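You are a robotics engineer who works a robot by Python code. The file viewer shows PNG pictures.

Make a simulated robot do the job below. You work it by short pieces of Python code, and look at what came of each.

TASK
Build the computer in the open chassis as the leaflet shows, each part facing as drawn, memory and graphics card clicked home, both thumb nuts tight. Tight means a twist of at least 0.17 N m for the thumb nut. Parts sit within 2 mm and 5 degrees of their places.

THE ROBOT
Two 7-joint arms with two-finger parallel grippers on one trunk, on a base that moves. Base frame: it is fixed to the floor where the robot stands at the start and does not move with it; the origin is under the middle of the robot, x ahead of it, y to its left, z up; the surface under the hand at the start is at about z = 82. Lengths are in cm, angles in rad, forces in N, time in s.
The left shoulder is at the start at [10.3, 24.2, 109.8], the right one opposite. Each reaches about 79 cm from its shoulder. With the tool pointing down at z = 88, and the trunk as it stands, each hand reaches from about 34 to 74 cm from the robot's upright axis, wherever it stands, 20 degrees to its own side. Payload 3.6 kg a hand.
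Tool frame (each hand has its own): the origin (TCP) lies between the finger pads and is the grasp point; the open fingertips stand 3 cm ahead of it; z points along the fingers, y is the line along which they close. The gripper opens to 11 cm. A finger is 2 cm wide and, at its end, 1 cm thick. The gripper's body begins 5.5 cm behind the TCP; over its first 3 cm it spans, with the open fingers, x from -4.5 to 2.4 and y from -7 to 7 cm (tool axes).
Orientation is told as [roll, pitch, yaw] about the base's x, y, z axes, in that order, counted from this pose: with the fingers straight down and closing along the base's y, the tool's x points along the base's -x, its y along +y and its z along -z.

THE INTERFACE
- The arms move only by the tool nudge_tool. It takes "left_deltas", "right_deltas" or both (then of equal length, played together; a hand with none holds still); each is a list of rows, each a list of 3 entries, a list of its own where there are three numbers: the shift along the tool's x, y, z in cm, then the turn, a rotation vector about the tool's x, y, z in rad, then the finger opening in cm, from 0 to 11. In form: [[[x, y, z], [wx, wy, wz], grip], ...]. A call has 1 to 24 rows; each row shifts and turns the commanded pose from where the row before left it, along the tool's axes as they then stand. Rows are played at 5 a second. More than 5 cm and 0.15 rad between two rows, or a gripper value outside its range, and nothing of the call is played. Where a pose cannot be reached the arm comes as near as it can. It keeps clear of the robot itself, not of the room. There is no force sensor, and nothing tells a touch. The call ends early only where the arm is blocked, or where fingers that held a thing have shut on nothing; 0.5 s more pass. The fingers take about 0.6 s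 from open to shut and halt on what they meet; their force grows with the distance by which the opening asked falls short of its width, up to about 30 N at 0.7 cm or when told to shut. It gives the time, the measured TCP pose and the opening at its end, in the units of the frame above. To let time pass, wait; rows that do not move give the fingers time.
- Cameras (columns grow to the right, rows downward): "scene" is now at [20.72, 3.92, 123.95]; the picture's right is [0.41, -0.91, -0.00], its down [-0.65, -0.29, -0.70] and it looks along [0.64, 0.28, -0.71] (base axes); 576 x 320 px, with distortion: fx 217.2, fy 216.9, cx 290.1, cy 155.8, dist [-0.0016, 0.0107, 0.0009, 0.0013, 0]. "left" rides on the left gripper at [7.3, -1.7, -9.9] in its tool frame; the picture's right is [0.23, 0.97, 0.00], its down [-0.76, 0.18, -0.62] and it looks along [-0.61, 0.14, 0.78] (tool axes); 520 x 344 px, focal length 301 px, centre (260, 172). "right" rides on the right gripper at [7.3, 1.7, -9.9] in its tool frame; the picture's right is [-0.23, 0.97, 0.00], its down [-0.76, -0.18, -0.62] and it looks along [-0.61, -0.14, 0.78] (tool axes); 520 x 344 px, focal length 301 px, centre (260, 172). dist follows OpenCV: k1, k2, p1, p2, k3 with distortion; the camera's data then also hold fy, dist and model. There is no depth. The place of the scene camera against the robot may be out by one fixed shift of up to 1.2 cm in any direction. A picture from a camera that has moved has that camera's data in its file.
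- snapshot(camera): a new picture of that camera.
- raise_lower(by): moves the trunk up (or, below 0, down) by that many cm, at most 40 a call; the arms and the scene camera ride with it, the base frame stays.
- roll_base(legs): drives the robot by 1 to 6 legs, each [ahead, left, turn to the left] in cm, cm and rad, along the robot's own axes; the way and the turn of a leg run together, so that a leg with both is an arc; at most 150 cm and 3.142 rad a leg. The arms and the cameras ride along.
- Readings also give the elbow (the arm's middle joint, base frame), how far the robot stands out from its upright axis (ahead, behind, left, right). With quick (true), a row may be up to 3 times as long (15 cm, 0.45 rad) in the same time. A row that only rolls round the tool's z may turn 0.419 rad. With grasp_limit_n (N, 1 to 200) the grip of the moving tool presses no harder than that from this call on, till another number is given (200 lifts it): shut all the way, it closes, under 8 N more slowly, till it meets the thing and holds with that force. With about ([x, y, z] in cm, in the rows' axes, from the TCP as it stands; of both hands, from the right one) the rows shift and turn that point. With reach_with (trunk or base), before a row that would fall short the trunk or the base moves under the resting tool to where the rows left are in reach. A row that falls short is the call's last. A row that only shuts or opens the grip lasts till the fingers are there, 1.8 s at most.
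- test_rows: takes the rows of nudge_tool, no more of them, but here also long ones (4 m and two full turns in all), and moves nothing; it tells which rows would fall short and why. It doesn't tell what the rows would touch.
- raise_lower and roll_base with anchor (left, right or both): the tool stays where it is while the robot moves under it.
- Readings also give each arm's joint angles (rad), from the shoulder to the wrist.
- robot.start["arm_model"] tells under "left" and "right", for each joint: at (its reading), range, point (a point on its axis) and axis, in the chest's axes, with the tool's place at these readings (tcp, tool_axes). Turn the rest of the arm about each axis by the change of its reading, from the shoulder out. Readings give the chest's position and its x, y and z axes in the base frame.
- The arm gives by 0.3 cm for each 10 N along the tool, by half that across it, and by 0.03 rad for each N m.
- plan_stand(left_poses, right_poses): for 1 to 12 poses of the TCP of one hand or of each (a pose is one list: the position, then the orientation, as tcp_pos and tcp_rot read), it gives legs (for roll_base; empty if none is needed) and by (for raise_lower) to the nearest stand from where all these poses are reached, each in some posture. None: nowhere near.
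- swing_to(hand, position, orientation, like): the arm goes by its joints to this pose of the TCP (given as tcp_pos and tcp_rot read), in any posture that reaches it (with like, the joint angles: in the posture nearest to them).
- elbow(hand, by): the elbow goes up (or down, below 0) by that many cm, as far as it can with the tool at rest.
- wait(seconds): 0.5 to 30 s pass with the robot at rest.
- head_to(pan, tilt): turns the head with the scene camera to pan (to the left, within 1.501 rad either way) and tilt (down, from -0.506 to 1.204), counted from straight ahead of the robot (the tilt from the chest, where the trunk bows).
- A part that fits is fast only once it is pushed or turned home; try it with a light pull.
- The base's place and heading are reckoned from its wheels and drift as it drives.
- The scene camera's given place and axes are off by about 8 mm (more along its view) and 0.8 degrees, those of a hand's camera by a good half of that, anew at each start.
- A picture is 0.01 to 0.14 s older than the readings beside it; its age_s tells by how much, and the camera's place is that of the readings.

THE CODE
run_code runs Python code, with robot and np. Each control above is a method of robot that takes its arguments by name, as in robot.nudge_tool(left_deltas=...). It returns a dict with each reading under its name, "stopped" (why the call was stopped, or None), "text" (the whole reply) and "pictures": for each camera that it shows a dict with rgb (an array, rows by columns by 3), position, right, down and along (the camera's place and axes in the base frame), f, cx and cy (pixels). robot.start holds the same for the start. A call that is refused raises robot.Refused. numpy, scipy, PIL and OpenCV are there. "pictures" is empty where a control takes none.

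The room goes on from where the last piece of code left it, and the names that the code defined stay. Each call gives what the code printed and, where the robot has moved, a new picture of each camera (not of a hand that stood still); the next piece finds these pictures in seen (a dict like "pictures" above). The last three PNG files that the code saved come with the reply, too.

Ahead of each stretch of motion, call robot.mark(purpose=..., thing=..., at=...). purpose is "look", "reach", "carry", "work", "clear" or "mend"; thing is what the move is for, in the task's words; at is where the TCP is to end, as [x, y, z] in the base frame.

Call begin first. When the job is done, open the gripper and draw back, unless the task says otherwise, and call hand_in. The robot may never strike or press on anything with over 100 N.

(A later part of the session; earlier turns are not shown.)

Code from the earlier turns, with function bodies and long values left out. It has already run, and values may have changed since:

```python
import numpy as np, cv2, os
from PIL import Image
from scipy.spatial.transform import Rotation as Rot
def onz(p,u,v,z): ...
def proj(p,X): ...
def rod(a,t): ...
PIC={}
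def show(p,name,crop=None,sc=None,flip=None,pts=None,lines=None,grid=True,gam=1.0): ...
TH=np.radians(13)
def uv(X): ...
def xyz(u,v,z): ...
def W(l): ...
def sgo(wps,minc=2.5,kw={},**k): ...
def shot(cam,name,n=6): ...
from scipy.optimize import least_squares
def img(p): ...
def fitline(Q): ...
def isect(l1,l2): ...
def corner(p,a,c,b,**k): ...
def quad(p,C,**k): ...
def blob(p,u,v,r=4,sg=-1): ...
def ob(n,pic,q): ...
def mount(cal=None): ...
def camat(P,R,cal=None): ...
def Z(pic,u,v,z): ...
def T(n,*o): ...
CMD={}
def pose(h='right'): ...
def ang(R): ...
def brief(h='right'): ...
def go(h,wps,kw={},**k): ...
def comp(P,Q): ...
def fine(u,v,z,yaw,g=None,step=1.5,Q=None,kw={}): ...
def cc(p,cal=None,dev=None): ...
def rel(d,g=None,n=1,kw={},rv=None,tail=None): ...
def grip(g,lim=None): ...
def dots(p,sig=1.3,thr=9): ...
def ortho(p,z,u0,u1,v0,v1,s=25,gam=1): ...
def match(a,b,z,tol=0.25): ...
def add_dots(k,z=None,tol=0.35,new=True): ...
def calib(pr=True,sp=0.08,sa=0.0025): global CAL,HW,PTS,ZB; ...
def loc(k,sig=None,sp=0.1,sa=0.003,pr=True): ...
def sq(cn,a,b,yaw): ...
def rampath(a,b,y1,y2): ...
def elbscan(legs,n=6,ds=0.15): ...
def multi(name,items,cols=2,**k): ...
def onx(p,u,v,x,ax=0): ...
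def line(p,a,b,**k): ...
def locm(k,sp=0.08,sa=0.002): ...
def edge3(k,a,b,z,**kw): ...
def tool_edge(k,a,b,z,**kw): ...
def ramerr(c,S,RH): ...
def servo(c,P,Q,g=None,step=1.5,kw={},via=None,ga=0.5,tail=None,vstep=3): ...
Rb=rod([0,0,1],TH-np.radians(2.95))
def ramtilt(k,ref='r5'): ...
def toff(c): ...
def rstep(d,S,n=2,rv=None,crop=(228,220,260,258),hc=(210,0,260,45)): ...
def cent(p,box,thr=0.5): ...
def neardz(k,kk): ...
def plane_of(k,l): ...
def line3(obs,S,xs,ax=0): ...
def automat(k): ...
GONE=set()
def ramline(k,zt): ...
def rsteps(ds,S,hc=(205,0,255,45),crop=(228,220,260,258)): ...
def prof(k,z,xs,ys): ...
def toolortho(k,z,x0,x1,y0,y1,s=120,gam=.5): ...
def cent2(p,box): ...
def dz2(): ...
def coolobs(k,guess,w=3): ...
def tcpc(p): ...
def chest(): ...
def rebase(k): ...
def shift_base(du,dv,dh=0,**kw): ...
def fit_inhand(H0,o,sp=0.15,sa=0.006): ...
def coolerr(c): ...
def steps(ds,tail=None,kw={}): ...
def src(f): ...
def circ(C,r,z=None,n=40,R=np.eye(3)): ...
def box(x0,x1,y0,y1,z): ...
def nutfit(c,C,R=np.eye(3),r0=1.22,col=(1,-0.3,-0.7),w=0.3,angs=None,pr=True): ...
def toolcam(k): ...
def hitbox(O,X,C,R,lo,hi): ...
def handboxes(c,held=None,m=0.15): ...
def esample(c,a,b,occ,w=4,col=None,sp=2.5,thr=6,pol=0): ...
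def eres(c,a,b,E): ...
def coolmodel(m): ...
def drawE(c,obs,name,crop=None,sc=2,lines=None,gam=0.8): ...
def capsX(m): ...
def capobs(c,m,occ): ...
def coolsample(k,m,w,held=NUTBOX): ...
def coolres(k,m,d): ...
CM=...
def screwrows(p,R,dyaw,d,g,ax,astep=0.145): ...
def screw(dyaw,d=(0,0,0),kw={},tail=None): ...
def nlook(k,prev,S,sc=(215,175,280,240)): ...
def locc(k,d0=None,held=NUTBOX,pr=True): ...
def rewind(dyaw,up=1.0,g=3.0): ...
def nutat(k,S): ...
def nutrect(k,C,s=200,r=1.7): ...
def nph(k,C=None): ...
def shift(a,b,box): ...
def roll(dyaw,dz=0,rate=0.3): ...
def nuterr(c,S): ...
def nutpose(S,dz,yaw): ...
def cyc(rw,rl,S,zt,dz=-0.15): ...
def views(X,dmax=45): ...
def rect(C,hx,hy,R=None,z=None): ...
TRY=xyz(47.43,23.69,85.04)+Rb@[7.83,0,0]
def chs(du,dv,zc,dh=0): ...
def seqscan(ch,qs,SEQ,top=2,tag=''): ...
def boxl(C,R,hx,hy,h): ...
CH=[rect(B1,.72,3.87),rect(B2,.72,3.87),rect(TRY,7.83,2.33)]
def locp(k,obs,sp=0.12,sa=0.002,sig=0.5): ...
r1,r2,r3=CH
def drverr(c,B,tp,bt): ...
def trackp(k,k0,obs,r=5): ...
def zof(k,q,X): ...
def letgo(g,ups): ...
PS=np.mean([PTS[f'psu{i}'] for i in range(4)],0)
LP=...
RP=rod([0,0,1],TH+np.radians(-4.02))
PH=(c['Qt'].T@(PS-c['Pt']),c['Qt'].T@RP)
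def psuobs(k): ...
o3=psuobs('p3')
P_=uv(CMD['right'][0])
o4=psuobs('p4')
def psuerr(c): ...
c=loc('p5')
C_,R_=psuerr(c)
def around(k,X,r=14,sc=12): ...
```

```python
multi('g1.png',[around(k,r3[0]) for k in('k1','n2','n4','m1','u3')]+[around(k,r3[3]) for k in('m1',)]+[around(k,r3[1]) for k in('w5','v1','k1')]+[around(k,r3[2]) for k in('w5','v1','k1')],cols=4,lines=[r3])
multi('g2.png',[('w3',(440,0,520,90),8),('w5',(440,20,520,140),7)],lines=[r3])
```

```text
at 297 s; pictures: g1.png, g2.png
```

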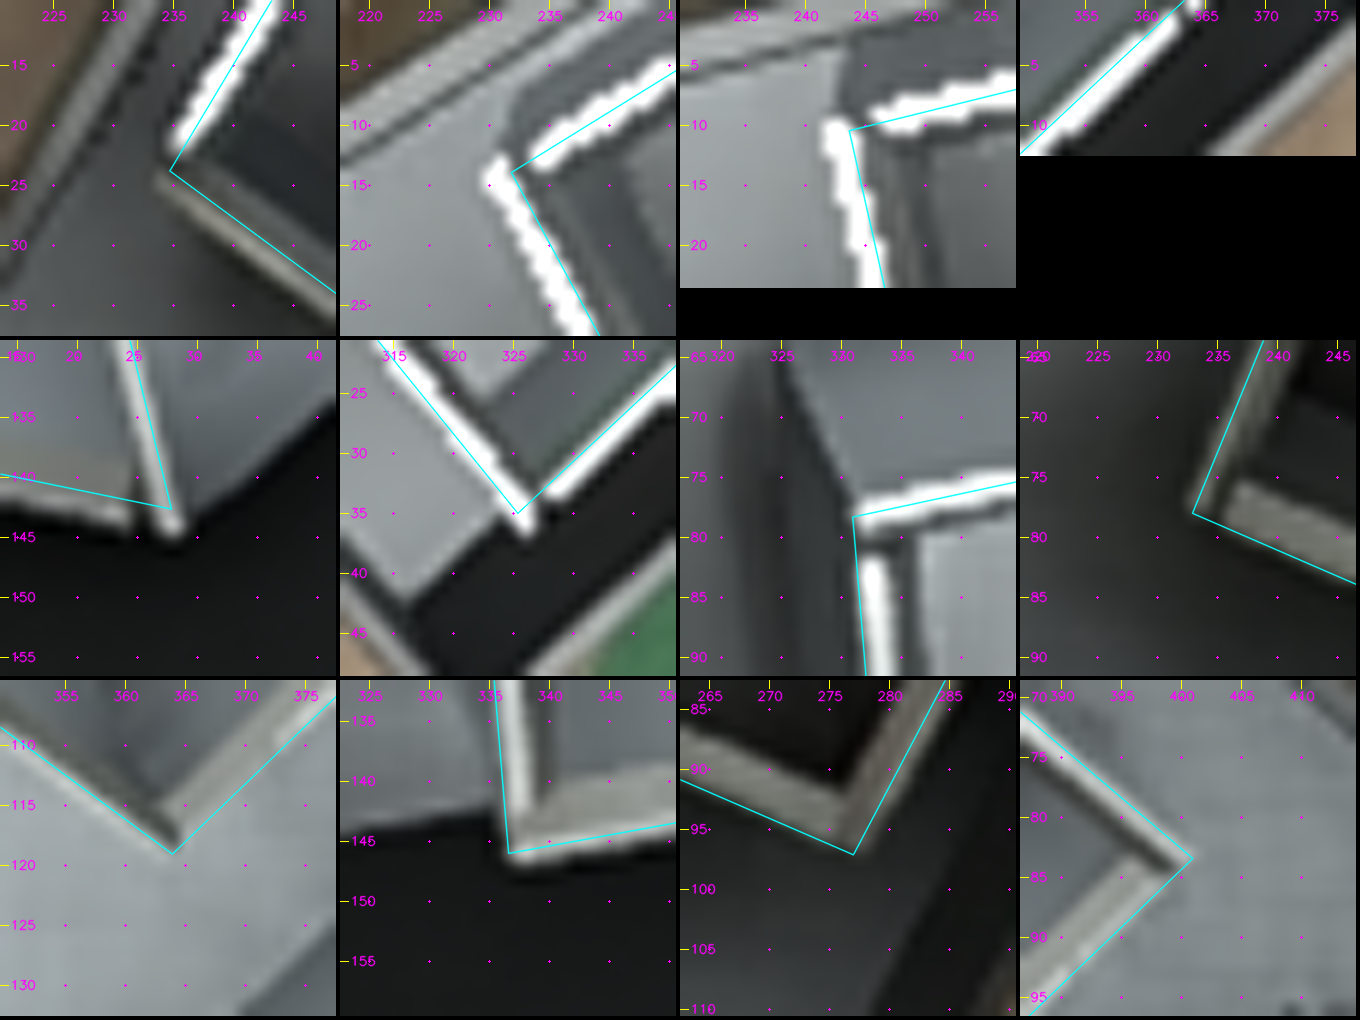

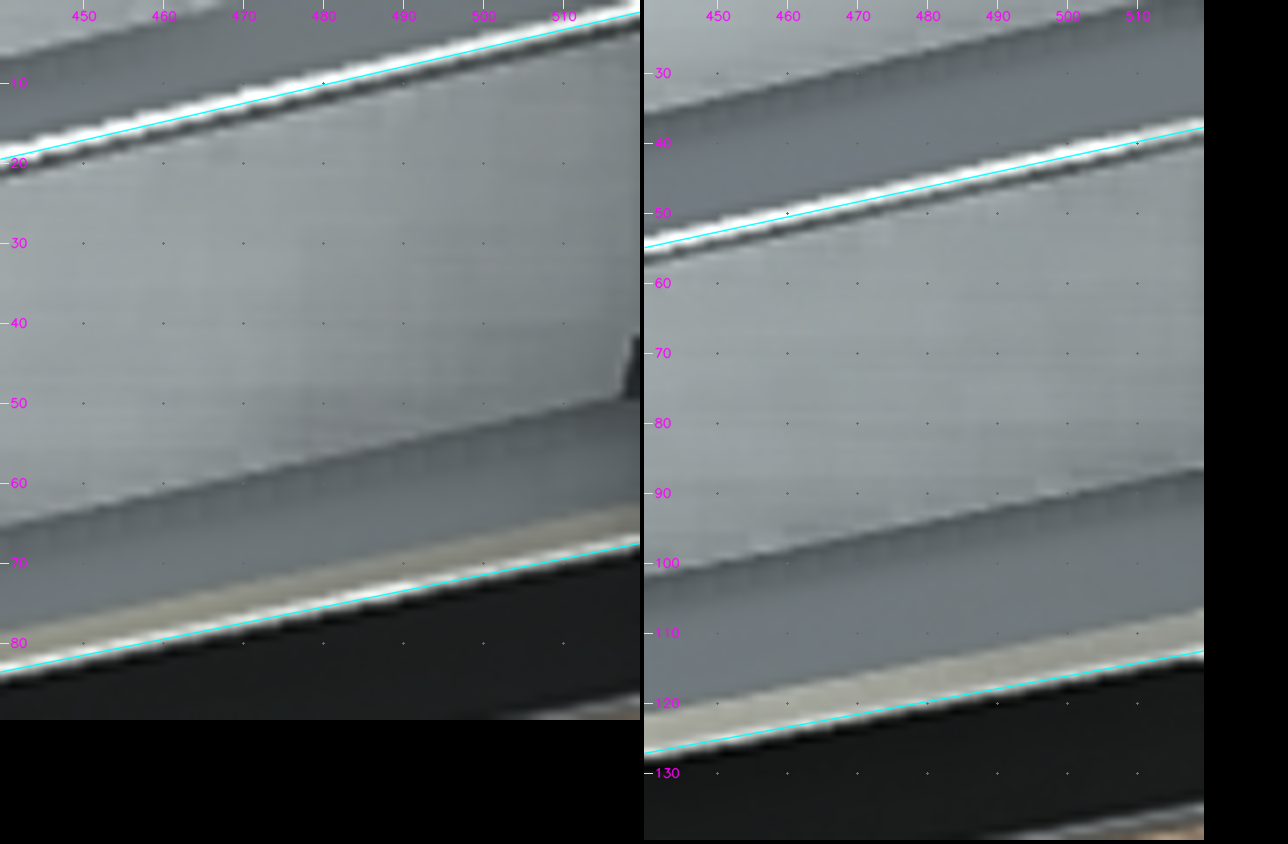

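```python
TRY2=TRY+Rb@[0.05,0.03,0]
steps([(-0.08,0,0.3),(-0.18,-0.02,0.35)])
shot('right','p6');c=loc('p6');toff(c);o6=psuobs('p6');C_,R_=psuerr(c)
shot('scene','sp6');multi('g2.png',[(PIC['sp6'],(270,190,330,255),10),('p6',(270,0,340,110),6),('p5',(270,0,340,110),6)],cols=3)
```

```text
uv [55.464 23.261 92.025] rpy [  0.04  -0.28 177.2 ] w 4.06 off [ 0.184 -0.099  0.175] [-0.03  0.28  0.15] q [ 1.33  1.15 -1.68  1.73 -2.17  1.41  1.35] t 297.5 
p6 matched 13 of 13
  dev [-0.109  0.045  0.063] [ 0.04   0.102 -0.009] rms px 0.11
  true [55.328 23.316 92.088] [  0.008  -0.387 177.187]
   true-cmd [ 0.05  -0.042  0.238] [-0.009  0.387  0.137]
p6 [-2.049 -2.044  1.991  2.023 -1.763]
  bottom err [-0.073  0.021 -0.607] rot [-0.015  0.163 -0.071]
at 298 s; pictures: scene, g2.png
```

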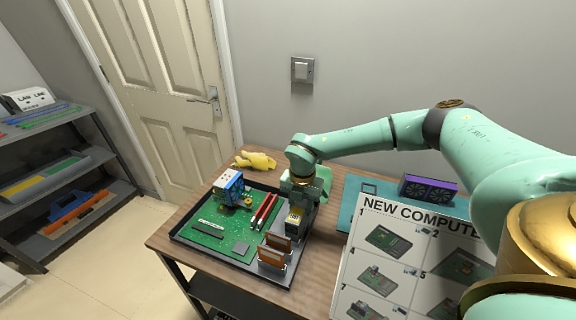

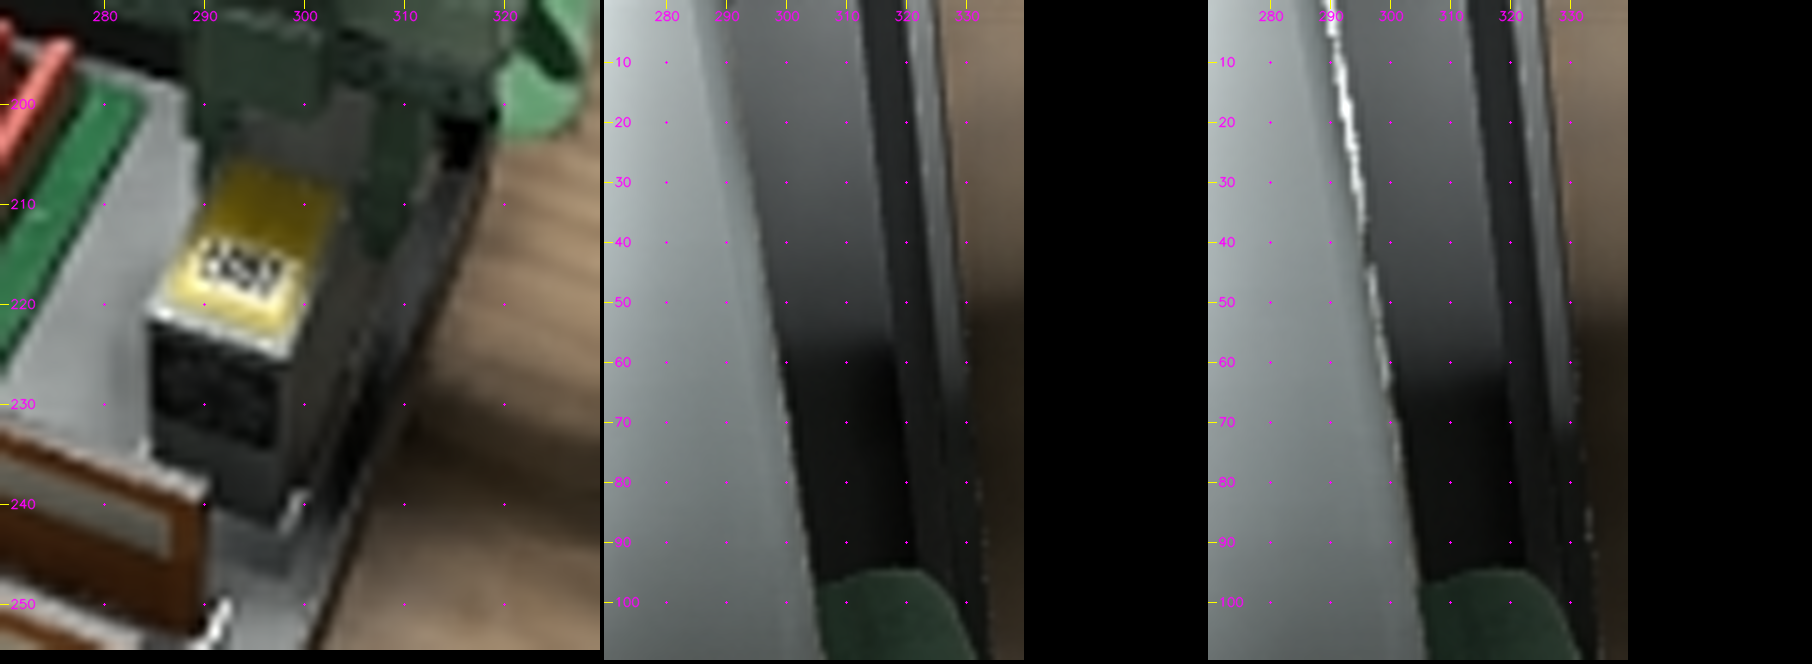

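```python
rel((0,0,-0.9),n=3)
shot('right','p7');c=loc('p7');toff(c);C_,R_=psuerr(c)
off=(c['Pt']-CMD['right'][0])[2]
if off<0.42:
    b=C_-R_[:,2]*8.1;d=b[2]-82.41;print(d)
    rel((0,0,-d-0.2),n=4)
    shot('right','p8');c=loc('p8');toff(c);psuobs('p8');C_,R_=psuerr(c)
shot('scene','sp8');show(PIC['sp8'],'g2.png',(260,170,340,260),8)
```

```text
uv [55.311 23.371 91.151] rpy [ -0.03  -0.   177.03] w 4.06 off [0.031 0.011 0.201] [ 0.03  0.   -0.02] q [ 1.31  1.14 -1.69  1.71 -2.18  1.39  1.36] t 298.4 
p7 matched 12 of 12
  dev [-0.055  0.018  0.008] [-0.057  0.004  0.107] rms px 0.12
  true [55.256 23.374 91.16 ] [  0.025  -0.005 177.135]
   true-cmd [-0.025  0.013  0.21 ] [-0.025  0.005  0.085]
  bottom err [-0.097  0.073 -1.536] rot [-0.031 -0.219 -0.123]
1.0737510511091415
uv [55.438 23.321 90.225] rpy [  0.04  -0.75 177.15] w 4.06 off [ 0.158 -0.039  0.549] [0.   0.75 0.1 ] q [ 1.29  1.12 -1.68  1.68 -2.16  1.36  1.35] t 299.5 
p8 matched 10 of 10
  dev [-0.055  0.035  0.013] [ 0.027 -0.006  0.002] rms px 0.11
  true [55.384 23.363 90.239] [  0.009  -0.746 177.148]
   true-cmd [0.104 0.008 0.562] [-0.009  0.746  0.098]
p8 [-2.041 -2.047  2.071  2.043 -1.764]
  bottom err [-0.067  0.071 -2.455] rot [-0.016  0.522 -0.109]
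at 300 s; pictures: scene, right, g2.png
```

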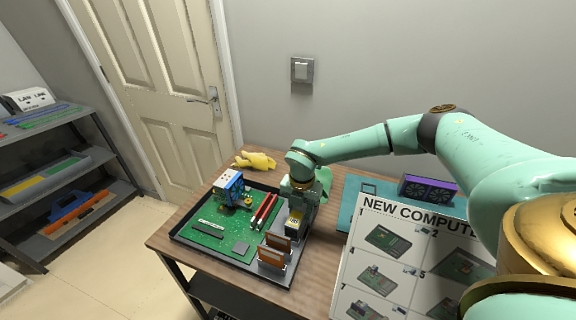

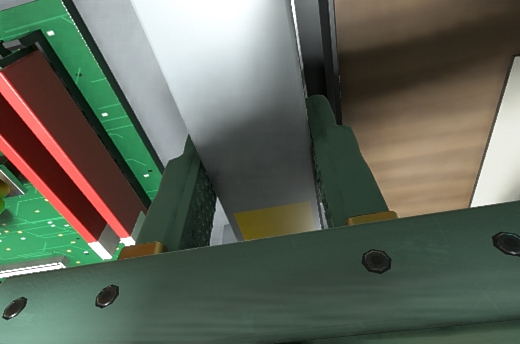

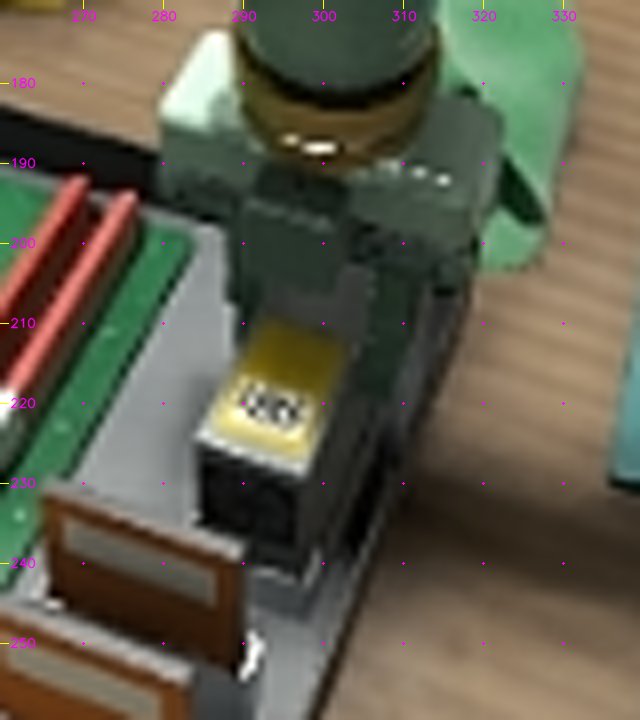

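```python
robot.mark(purpose='clear',thing='power supply',at=[float(x) for x in xyz(55.3,23.35,96)])
letgo(5.4,[2.4,6.3])
shot('right','p9');c=loc('p9')
show(c,'g1.png',sc=2.5,lines=[r3,rect(TRY2,7.5,2.02,z=90.5)])
shot('scene','sp9');show(PIC['sp9'],'g2.png',(260,170,340,260),8)
```

```text
uv [55.501 23.375 96.104] rpy [  0.11   0.18 177.22] w 5.44 off [0.221 0.015 0.128] [-0.12 -0.17  0.17] q [ 1.4   1.19 -1.66  1.78 -2.18  1.53  1.31] t 301.0 
p9 matched 25 of 26
  dev [-0.041 -0.009  0.01 ] [ 0.098  0.047 -0.041] rms px 0.11
  true [55.448 23.392 96.114] [  0.012   0.128 177.178]
at 301 s; pictures: scene, right, g1.png, g2.png
```

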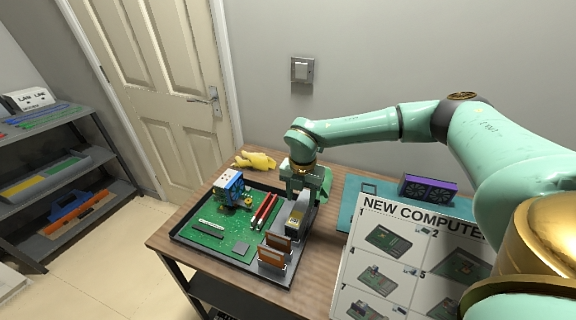

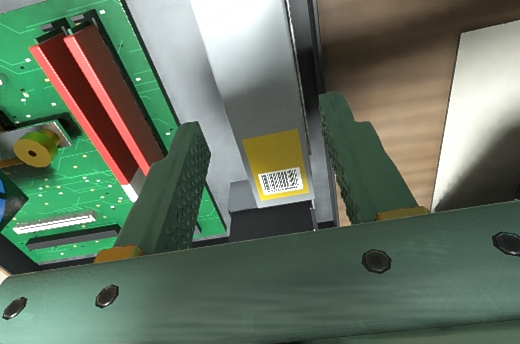

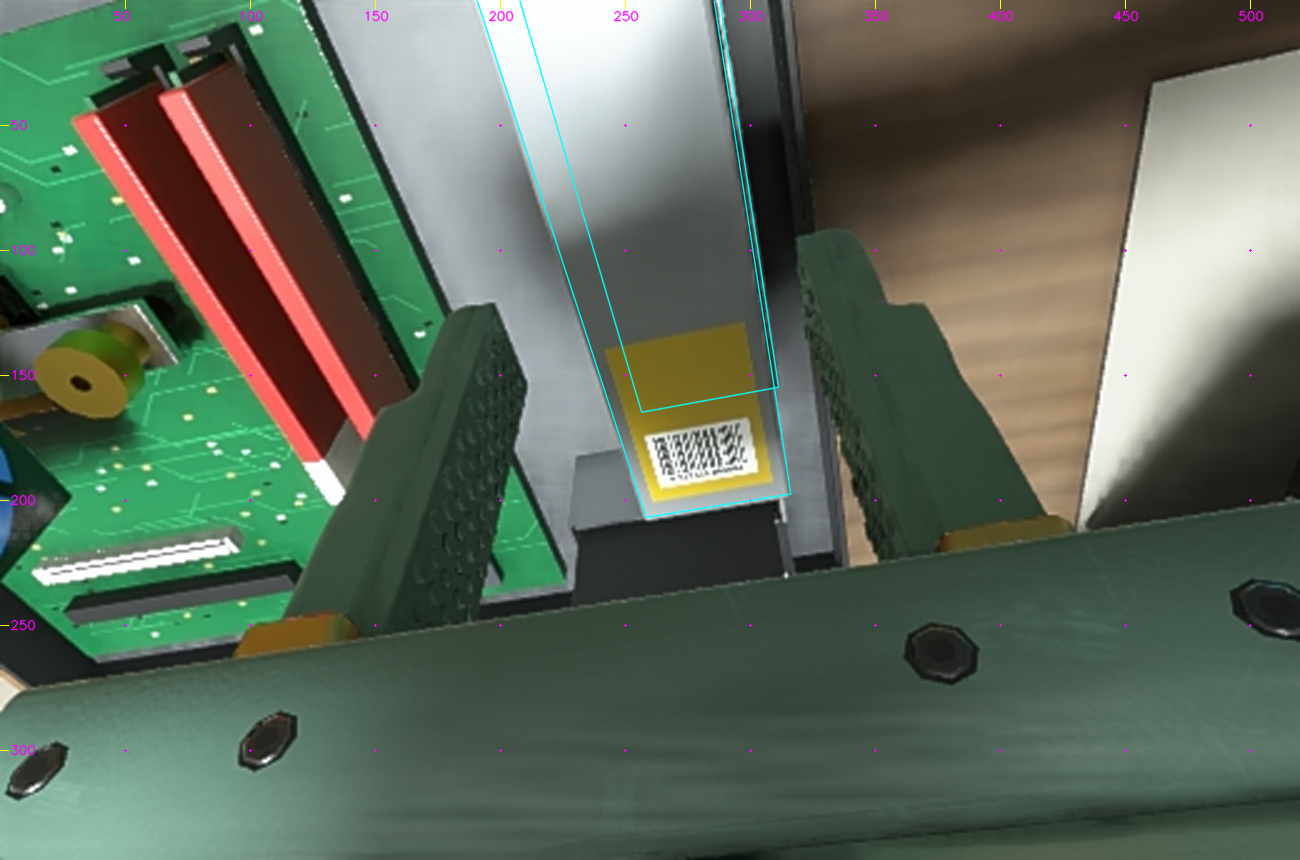

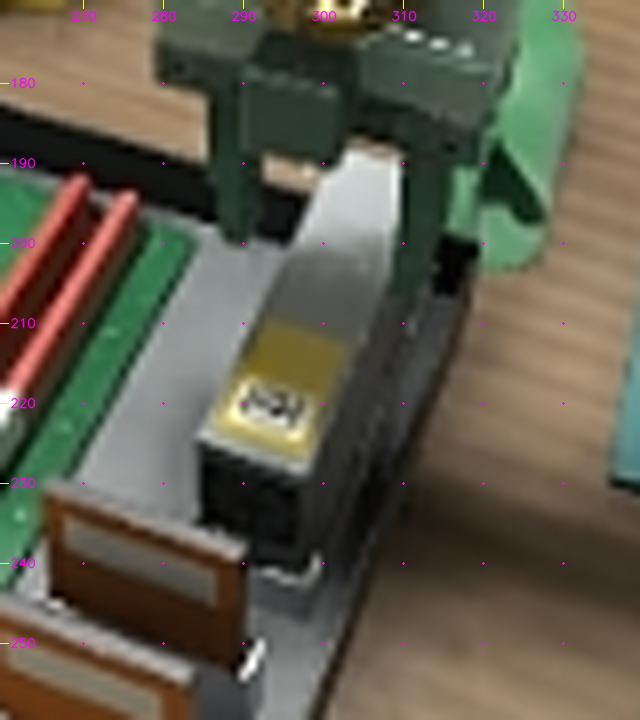

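```python
c1_=cc('p1');c9=cc('p9')
q1=quad(PIC['p1'],proj(c1_,[PTS[f'lab{i}'] for i in range(4)]),w=3,col=(.5,.5,-1))
Lm=np.array([RP.T@(onz(c1_,*q,90.83)-PS) for q in q1])
C9=np.r_[TRY2[:2],90.5]
q9=quad(PIC['p9'],proj(c9,C9+Lm@Rb.T),w=3,col=(.5,.5,-1))
Es=[]
for a,b in[((5,2.05,0),(-7,2.05,0)),((-7.5,1.8,0),(-7.5,-1.8,0))]:
    E=esample(c1_,PS+RP@a,PS+RP@b,handboxes(c1_),w=4);X=np.array([RP.T@(onz(c1_,*e[1:],PS[2])-PS) for e in E]);m=np.median(X,0);print(m,len(E))
    a=np.array(a,float);b=np.array(b,float);j=1 if a[0]!=b[0] else 0;a[j]=b[j]=m[j]
    Es.append((a,b,esample(c9,C9+Rb@a,C9+Rb@b,handboxes(c9),w=4,thr=4)))
def res(x):
    R=Rb@Rot.from_rotvec(x[3:]).as_matrix();C=C9+Rb@x[:3];bot=x[:3]-(Rb.T@R)[:,2]*8.1
    return np.r_[(proj(c9,C+Lm@R.T)-q9).ravel()/0.25,np.concatenate([eres(c9,C+R@a,C+R@b,E)/0.4/np.sqrt(len(E)/6) for a,b,E in Es]),bot[:2]/0.07,x[3]/0.005,x[5]/0.005]
s=least_squares(res,np.zeros(6),x_scale='jac',loss='soft_l1');print(s.x[:3],np.degrees(s.x[3:]),s.cost,np.sqrt(np.diag(np.linalg.inv(s.jac.T@s.jac))))
SLOT=xyz(44.5,49,84.6)
for v in views(SLOT,30): print(v)
```

```text
[-0.426  2.07   0.   ] 61
[-7.543  0.061  0.   ] 20
[-0.022  0.025  0.002] [-0.033  0.359 -0.092] 5.608526855209307 [0.036 0.013 0.061 0.004 0.005 0.002]
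('k3', 416, 37, 25, 'L', [53, 41, 107])
('k4', 480, 92, 19, 'L', [53, 40, 99])
('k5', 480, 92, 19, 'L', [53, 40, 99])
('k6', 497, 101, 17, 'L', [53, 40, 97])
('k7', 502, 106, 17, 'L', [53, 40, 97])
('k8', 505, 112, 17, 'L', [53, 40, 97])
('k9', 510, 115, 17, 'L', [53, 40, 96])
('k10', 428, 69, 23, 'L', [53, 39, 104])
('r5', 156, 242, 29, 'L', [63, 34, 102])
('co7', 270, 174, 28, 'L', [62, 45, 107])
('co8', 268, 183, 27, 'L', [62, 45, 106])
('co9', 268, 191, 26, 'L', [62, 45, 105])
('co10', 269, 190, 26, 'L', [62, 45, 104])
('co11', 269, 193, 26, 'L', [62, 45, 104])
('t9', 117, 184, 22, 'L', [57, 60, 100])
('t29', 384, 204, 23, 'L', [62, 50, 100])
('t35', 269, 207, 26, 'L', [62, 55, 103])
('u4', 512, 44, 21, 'L', [49, 36, 101])
('u8', 465, 158, 22, 'L', [52, 34, 100])
('u9', 506, 80, 21, 'L', [50, 35, 101])
('u10', 473, 149, 22, 'L', [52, 34, 100])
('u11', 499, 80, 21, 'L', [50, 35, 101])
('u12', 475, 153, 22, 'L', [52, 34, 100])
('u13', 504, 83, 21, 'L', [50, 35, 101])
('u14', 475, 153, 22, 'L', [52, 34, 100])
('u15', 498, 84, 21, 'L', [50, 35, 101])
at 301 s; pictures: none, as the robot has not moved
```

```python
multi('g1.png',[('t9',(40,100,190,250),5),('u8',(420,70,520,250),5),('k10',(380,10,490,150),5)],cols=3,gam=1.0)
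multi('g2.png',[('co11',(0,0,10,10),1),('co7',(200,140,330,210),6),('p9',(0,200,130,260),7),('n1',(165,200,285,260),7),('k3',(370,0,480,110),6),('u5',(420,0,520,130),5)][1:],cols=2,gam=1.0)
o=ortho(cc('u8'),84.6,38,50,43,58,s=50);o2=ortho(cc('t9'),84.6,38,50,43,58,s=50)
Image.fromarray(np.hstack([o,o2]).astype(np.uint8)).save('g3.png')
```

```text
at 301 s; pictures: g2.png, g3.png
```

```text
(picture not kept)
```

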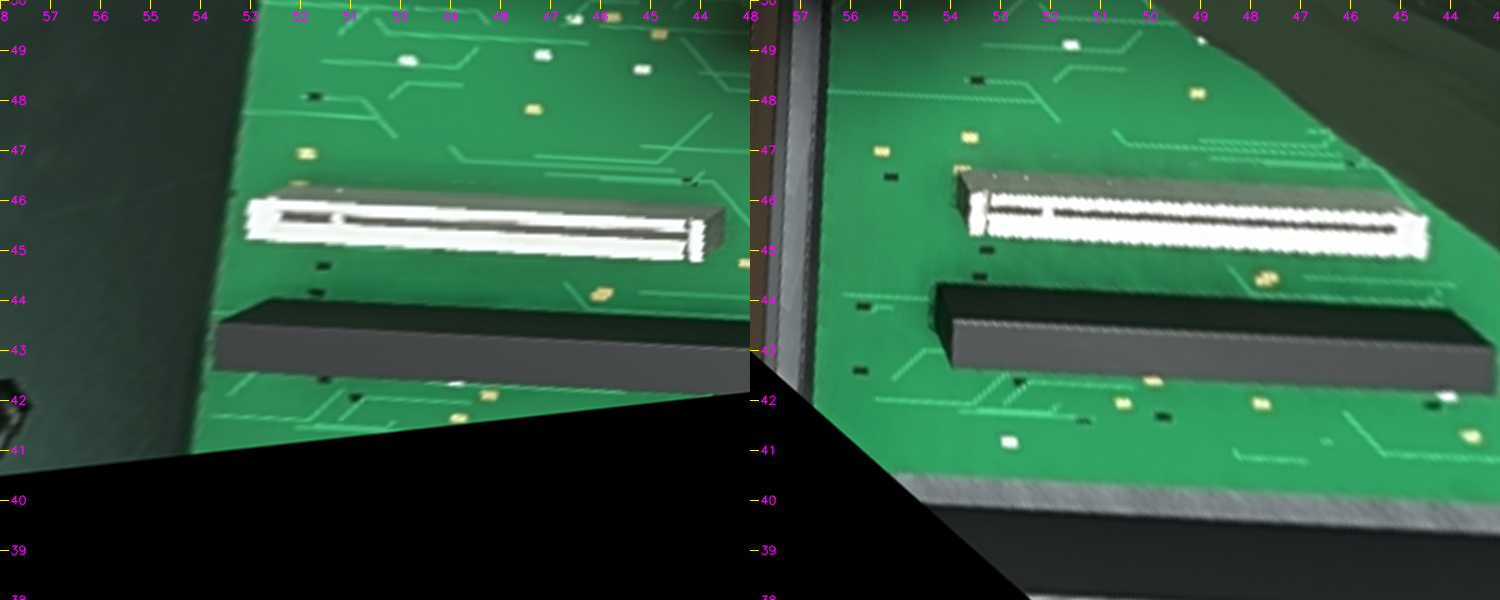

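```python
def slotE(m):
    r=rect(xyz(m[0],m[1],m[2]),m[4],m[5],rod([0,0,1],TH+np.radians(m[3])));return [(r[i],r[i+1]) for i in range(4)]
SM=np.array([45.3,48.75,84.32,-2.95,0.4,4.6]);ks=['k3','k4','k6','k10','t9','u8','u10','u12','u14','u9','u5','p9','p4','n1','c2','c1','q5','r5']
cb=coolmodel(CM)[1]
for it,w in enumerate((3,2,2)):
    SO={k:[esample(cc(k),a,b,handboxes(cc(k)),w=w,col=(.33,.33,.33),sp=1.5 if i in(0,2) else 3,thr=20) for i,(a,b) in enumerate(slotE(SM))] for k in ks}
    def res(x):
        out=[]
        for k in ks:
            c=cc(k)
            for e,o in zip(slotE(x),SO[k]):
                if len(o)>2: out.append((eres(c,*e,o)-x[6])/0.4/np.sqrt(max(1,len(o)/3)))
        return np.r_[np.concatenate(out),x[6]/0.5]
    s=least_squares(res,np.r_[SM[:6],0],x_scale='jac',loss='soft_l1');SM=s.x[:6];print(np.round(s.x,3),round(s.cost,1))
for k in ks: print(k,[round(float(np.median(eres(cc(k),*e,o)))-s.x[6],2) if len(o)>2 else None for e,o in zip(slotE(SM),SO[k])])
SLOT=xyz(*SM[:3])
Image.fromarray(np.vstack([ortho(cc(k),SM[2],44.2,46.6,43.5,54,s=120,gam=2.0) for k in('u8','t9','k4','k10')]).astype(np.uint8)).save('g3.png')
```

```text
[45.254 48.808 84.268 -2.805  0.395  4.624  0.473] 9.6
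[45.253 48.81  84.266 -2.807  0.396  4.625  0.467] 10.6
[45.253 48.81  84.266 -2.807  0.396  4.625  0.467] 10.5
k3 [np.float64(-0.08), np.float64(-0.1), None, np.float64(-0.04)]
k4 [np.float64(-0.12), np.float64(-0.04), None, np.float64(0.04)]
k6 [np.float64(0.01), np.float64(0.14), None, np.float64(-0.09)]
k10 [np.float64(-0.12), np.float64(-0.08), None, np.float64(-0.02)]
t9 [np.float64(0.21), np.float64(0.1), np.float64(0.26), np.float64(0.02)]
u8 [None, np.float64(-0.08), np.float64(-0.03), np.float64(0.03)]
u10 [None, np.float64(-0.11), np.float64(-0.11), np.float64(0.03)]
u12 [None, np.float64(-0.1), np.float64(-0.06), np.float64(0.03)]
u14 [None, np.float64(-0.1), np.float64(-0.01), np.float64(0.03)]
u9 [np.float64(-0.17), np.float64(0.04), np.float64(0.03), np.float64(0.07)]
u5 [None, np.float64(0.2), None, np.float64(0.02)]
p9 [np.float64(0.13), np.float64(0.07), np.float64(-0.06), np.float64(0.03)]
p4 [None, np.float64(0.01), np.float64(0.03), np.float64(0.12)]
n1 [None, np.float64(0.02), np.float64(-0.02), np.float64(0.05)]
c2 [None, None, None, None]
c1 [None, None, np.float64(0.07), None]
q5 [np.float64(0.09), np.float64(0.04), np.float64(0.07), np.float64(0.02)]
r5 [np.float64(-0.04), np.float64(0.07), None, np.float64(-0.01)]
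at 301 s; pictures: g3.png
```

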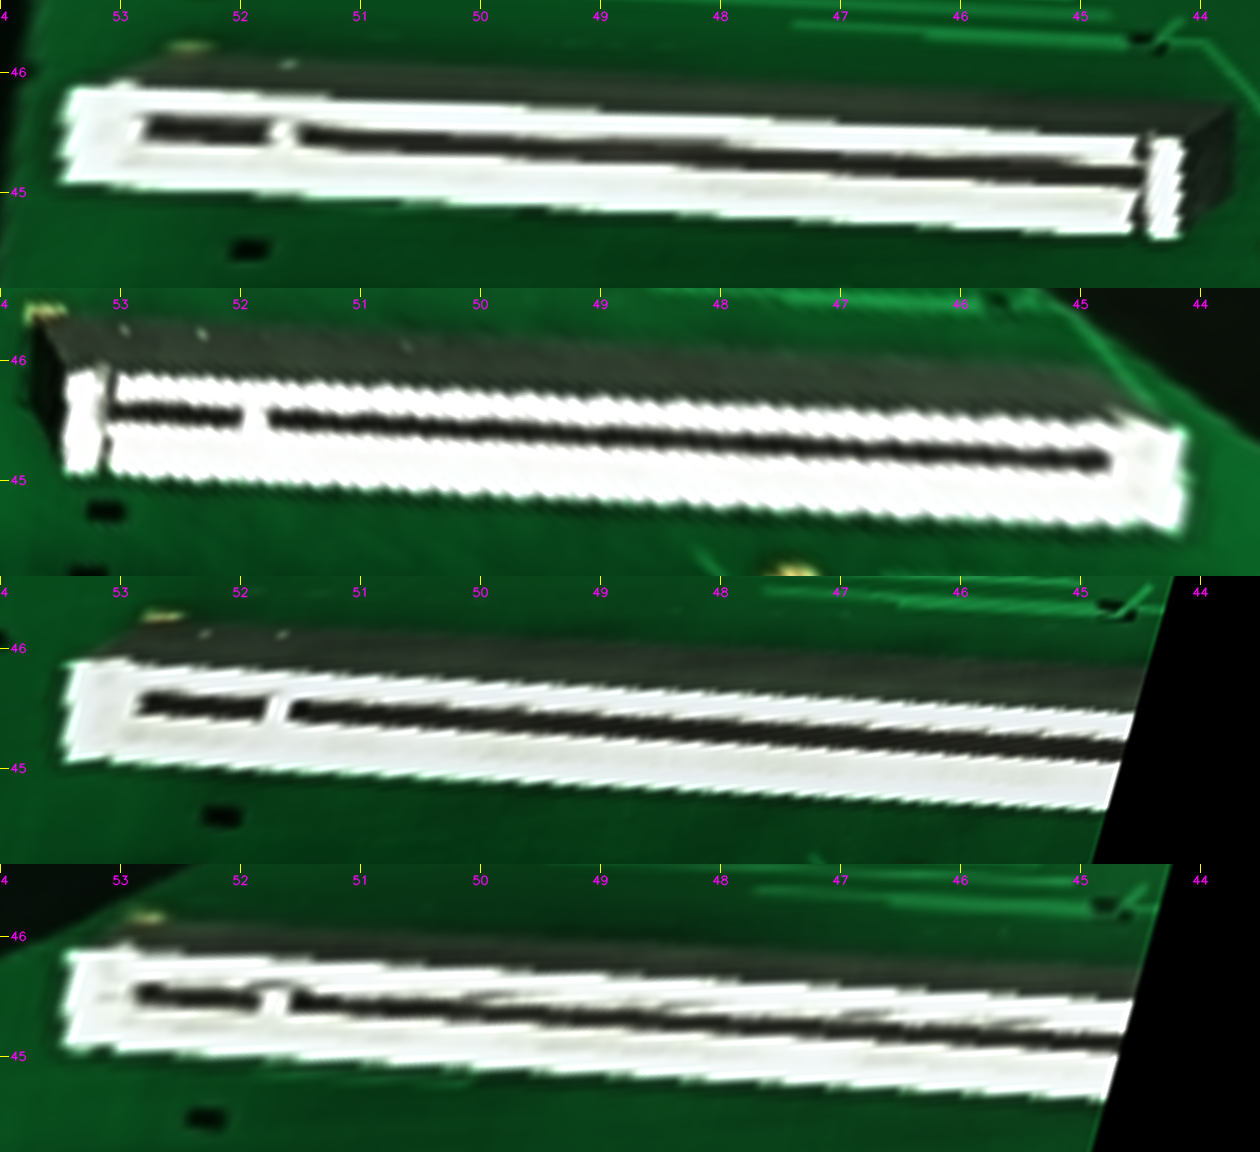

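```python
for X in[(81.7,-9,83.5),(81.7,-15,83.5),(78.4,-15,83.5),(80,-7.5,84)]: print(X,views(xyz(*X),70))
multi('g1.png',[('co1',(350,0,520,130),4),('co2',(370,0,520,130),4),('co3',(390,0,520,130),4),('m2',(320,60,440,240),4)],cols=2,gam=0.7)
multi('g2.png',[(PIC['sp9'],(385,160,470,215),10),(PIC['s10'],(400,155,470,200),12),(PIC['s5'],(365,155,440,200),11),(PIC['l2'],(120,120,210,170),9)],cols=2,gam=0.7)
multi('g3.png',[(PIC['leaf1'],(175,15,320,135),6),(PIC['leaf1'],(345,0,515,95),5)],cols=2,gam=0.7)
```

```text
(81.7, -9, 83.5) []
(81.7, -15, 83.5) [('m2', 375, 143, 40, 'L', [67, 5, 115])]
(78.4, -15, 83.5) [('m2', 349, 142, 39, 'L', [67, 5, 115])]
(80, -7.5, 84) []
at 301 s; pictures: g1.png, g2.png, g3.png
```

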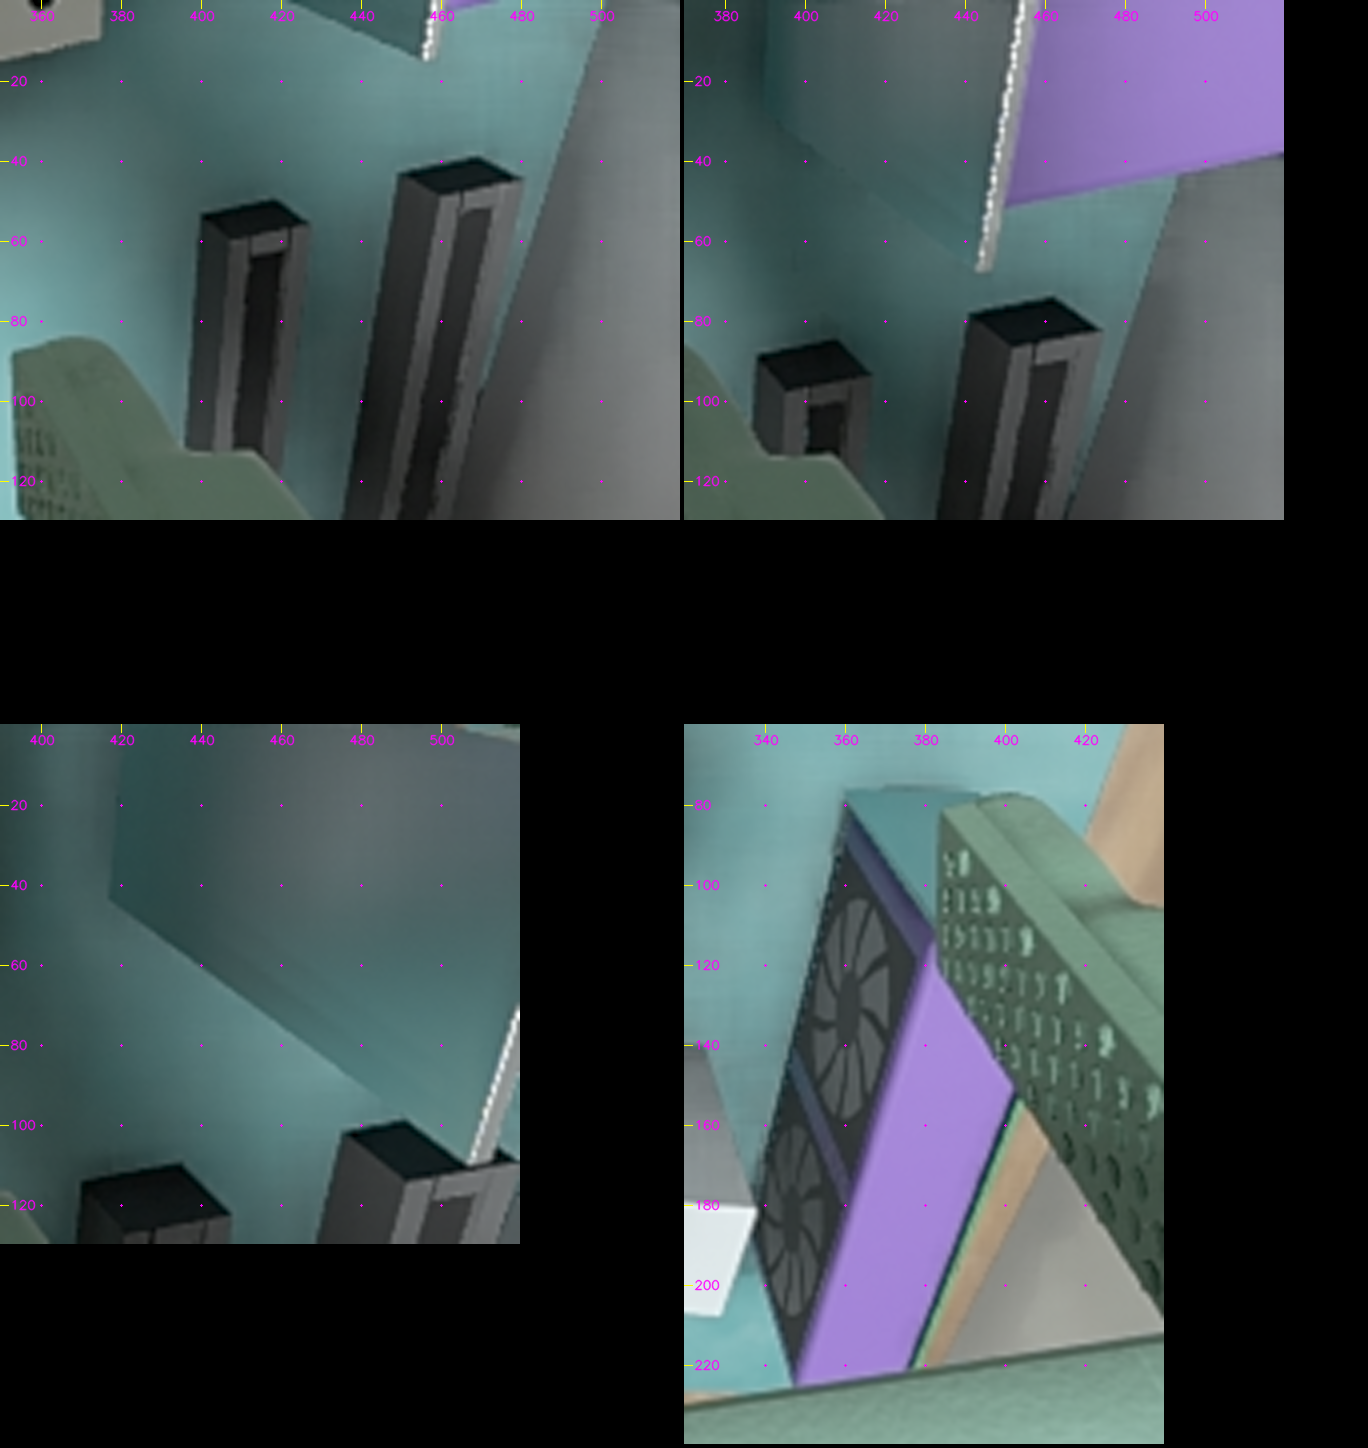

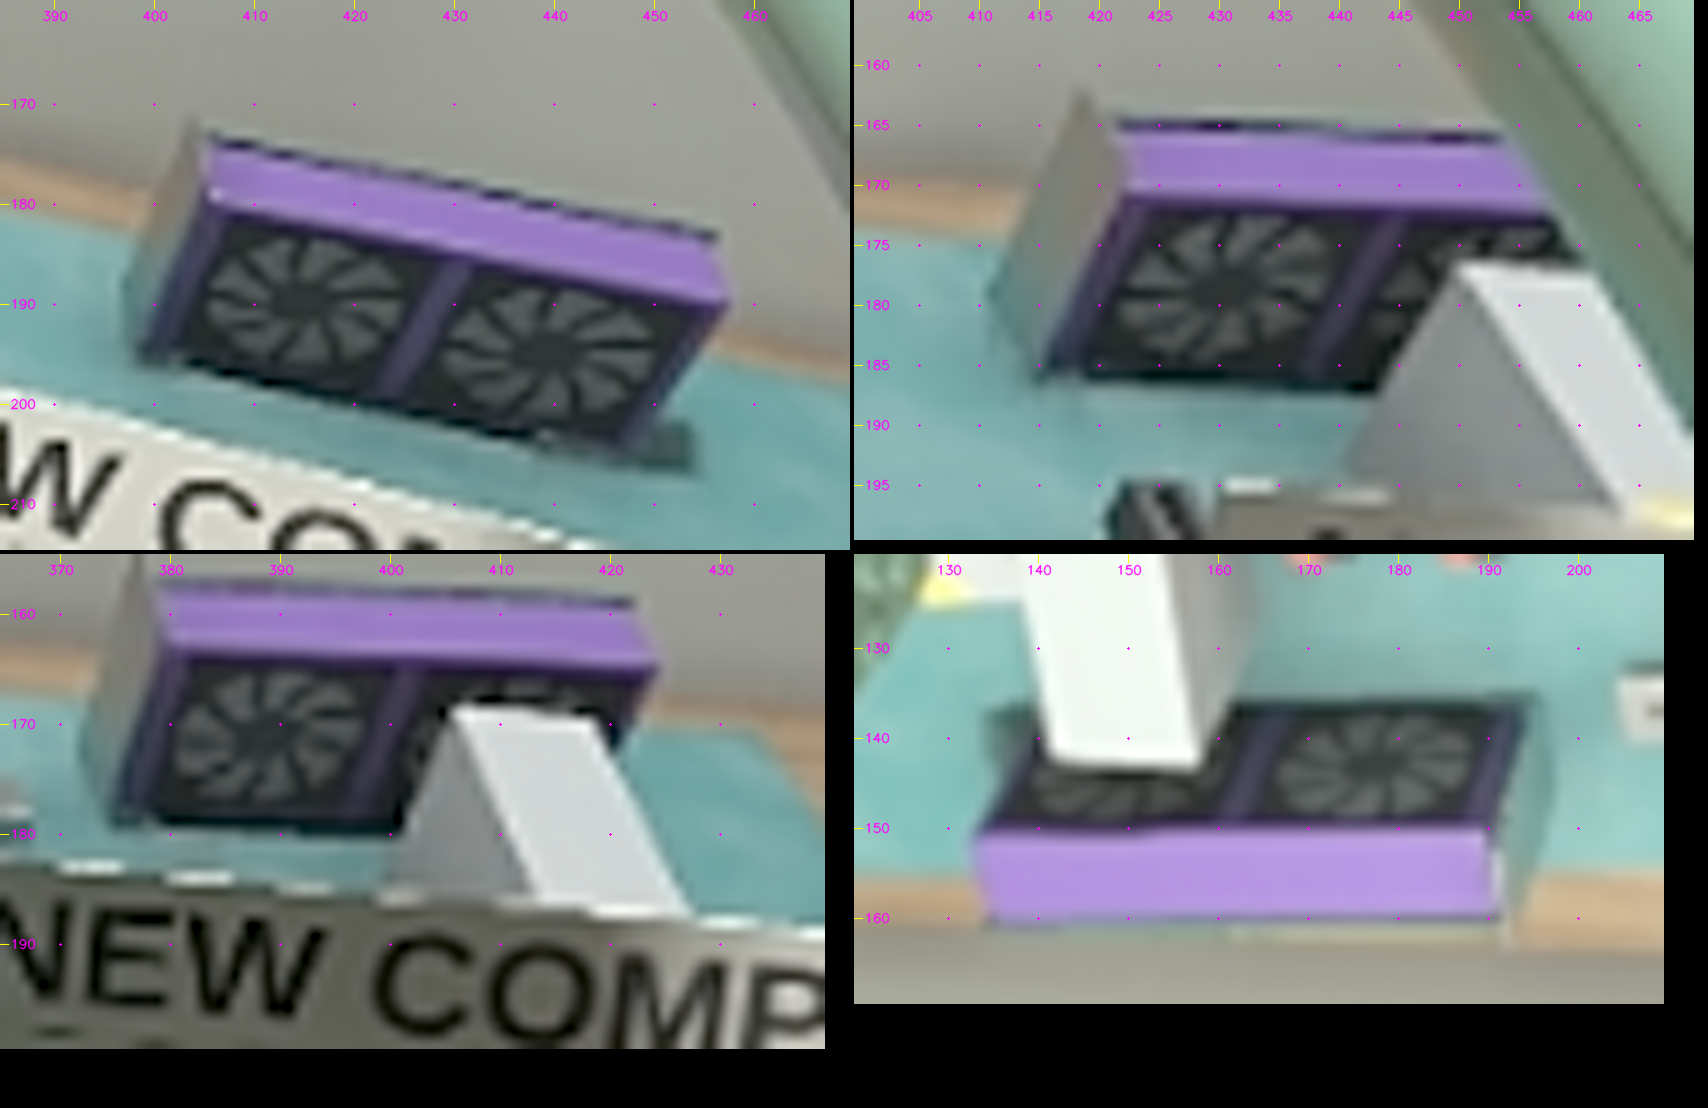

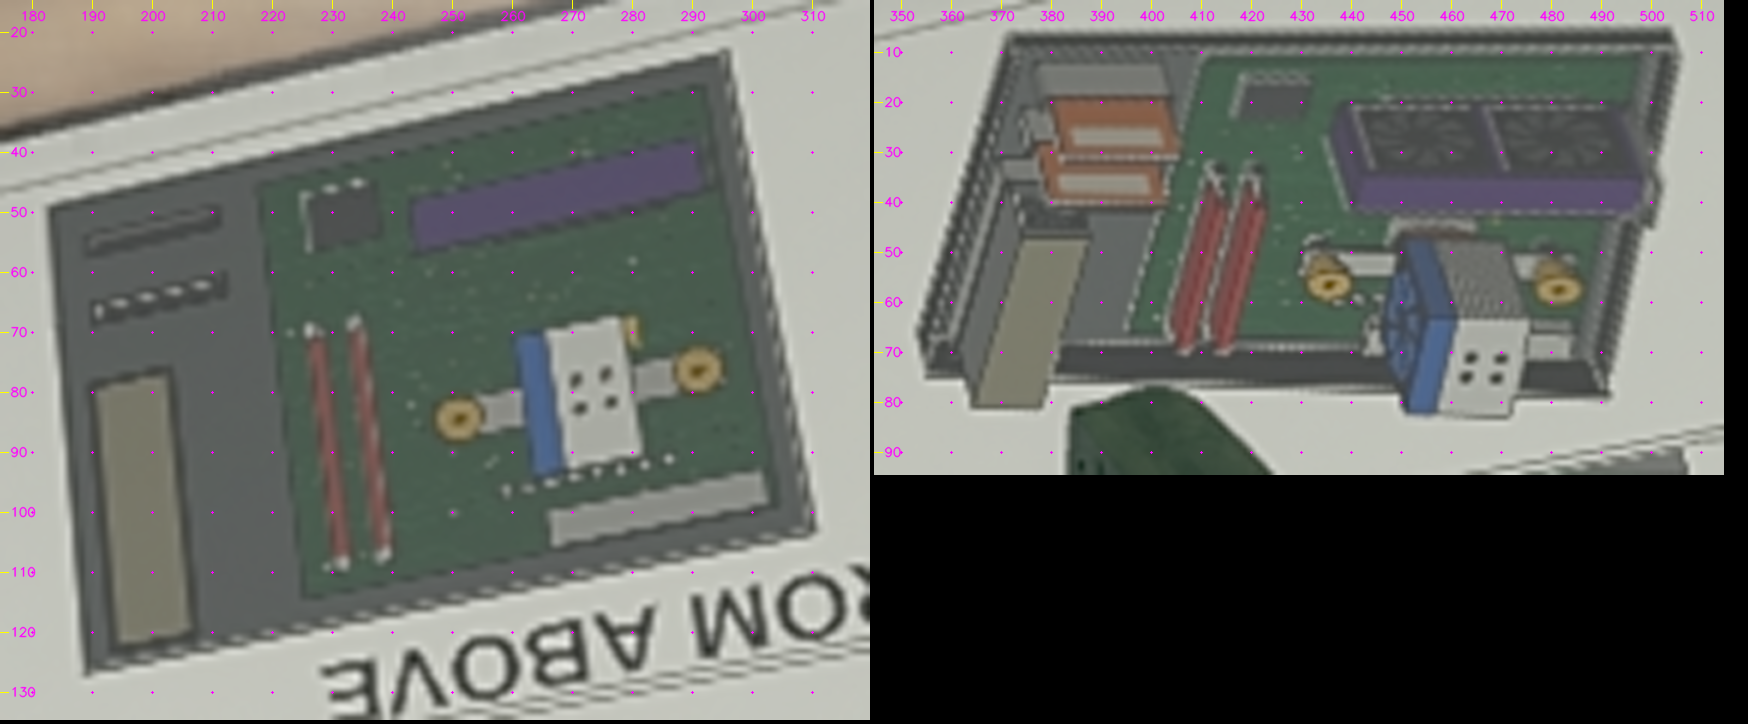

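```python
lp=PIC['leaf1']
show(lp,'g1.png',(235,25,312,90),14,gam=0.7)
T('shroud NR',('m4',357,54),('m5',404,107),('m9',352,32),('m3',374,118))
T('pcb R',('m4',427,48.5),('m5',501,103),('m9',409.5,27.5))
T('brk N',('co1',456.5,14.5),('co2',444.5,67.5),('co3',509.5,110))
T('table FR',('m4',431.5,156),('m9',422.5,137),('m5',462,193))
T('wallcorner',('m4',326,170),('v2',362,166))
print(Z('m4',326,170,0),Z('v2',362,166,0),Z('m3',333,189,0))
s=PIC['sp9']
print([uv(onz(s,*q,0)) for q in[(145,195),(175,215),(190,222)]])
T('switch',('sp9',302,71),('s10',310,75))
```

```text
shroud NR [ 78.461 -22.64   90.28 ] [[3.7, -1.4], [2.9, -3.3], [4.4, -0.7], [-7.3, 2.6]]
pcb R [ 81.294 -22.756  91.136] [[-1.6, 0.3], [0.8, -0.2], [0.9, -0.1]]
brk N [77.768 -6.534 92.3  ] [[0.4, -0.2], [-0.3, 0.2], [-0.3, -0.0]]
table FR [ 87.975 -37.763  81.233] [[-0.4, -0.4], [0.6, 0.0], [-0.3, 0.4]]
wallcorner [  87.091 -103.448    3.074] [[0.1, 1.8], [-0.2, -1.8]]
[  87.489 -104.996    0.   ] [  87.913 -107.062    0.   ] [  87.87  -113.736    0.   ]
[array([ 95.235, 174.999,   0.   ]), array([ 86.701, 134.494,   0.   ]), array([ 85.224, 118.664,   0.   ])]
switch [ 94.66   28.284 124.632] [[-0.2, 0.8], [0.1, -0.9]]
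at 301 s; pictures: g1.png
```

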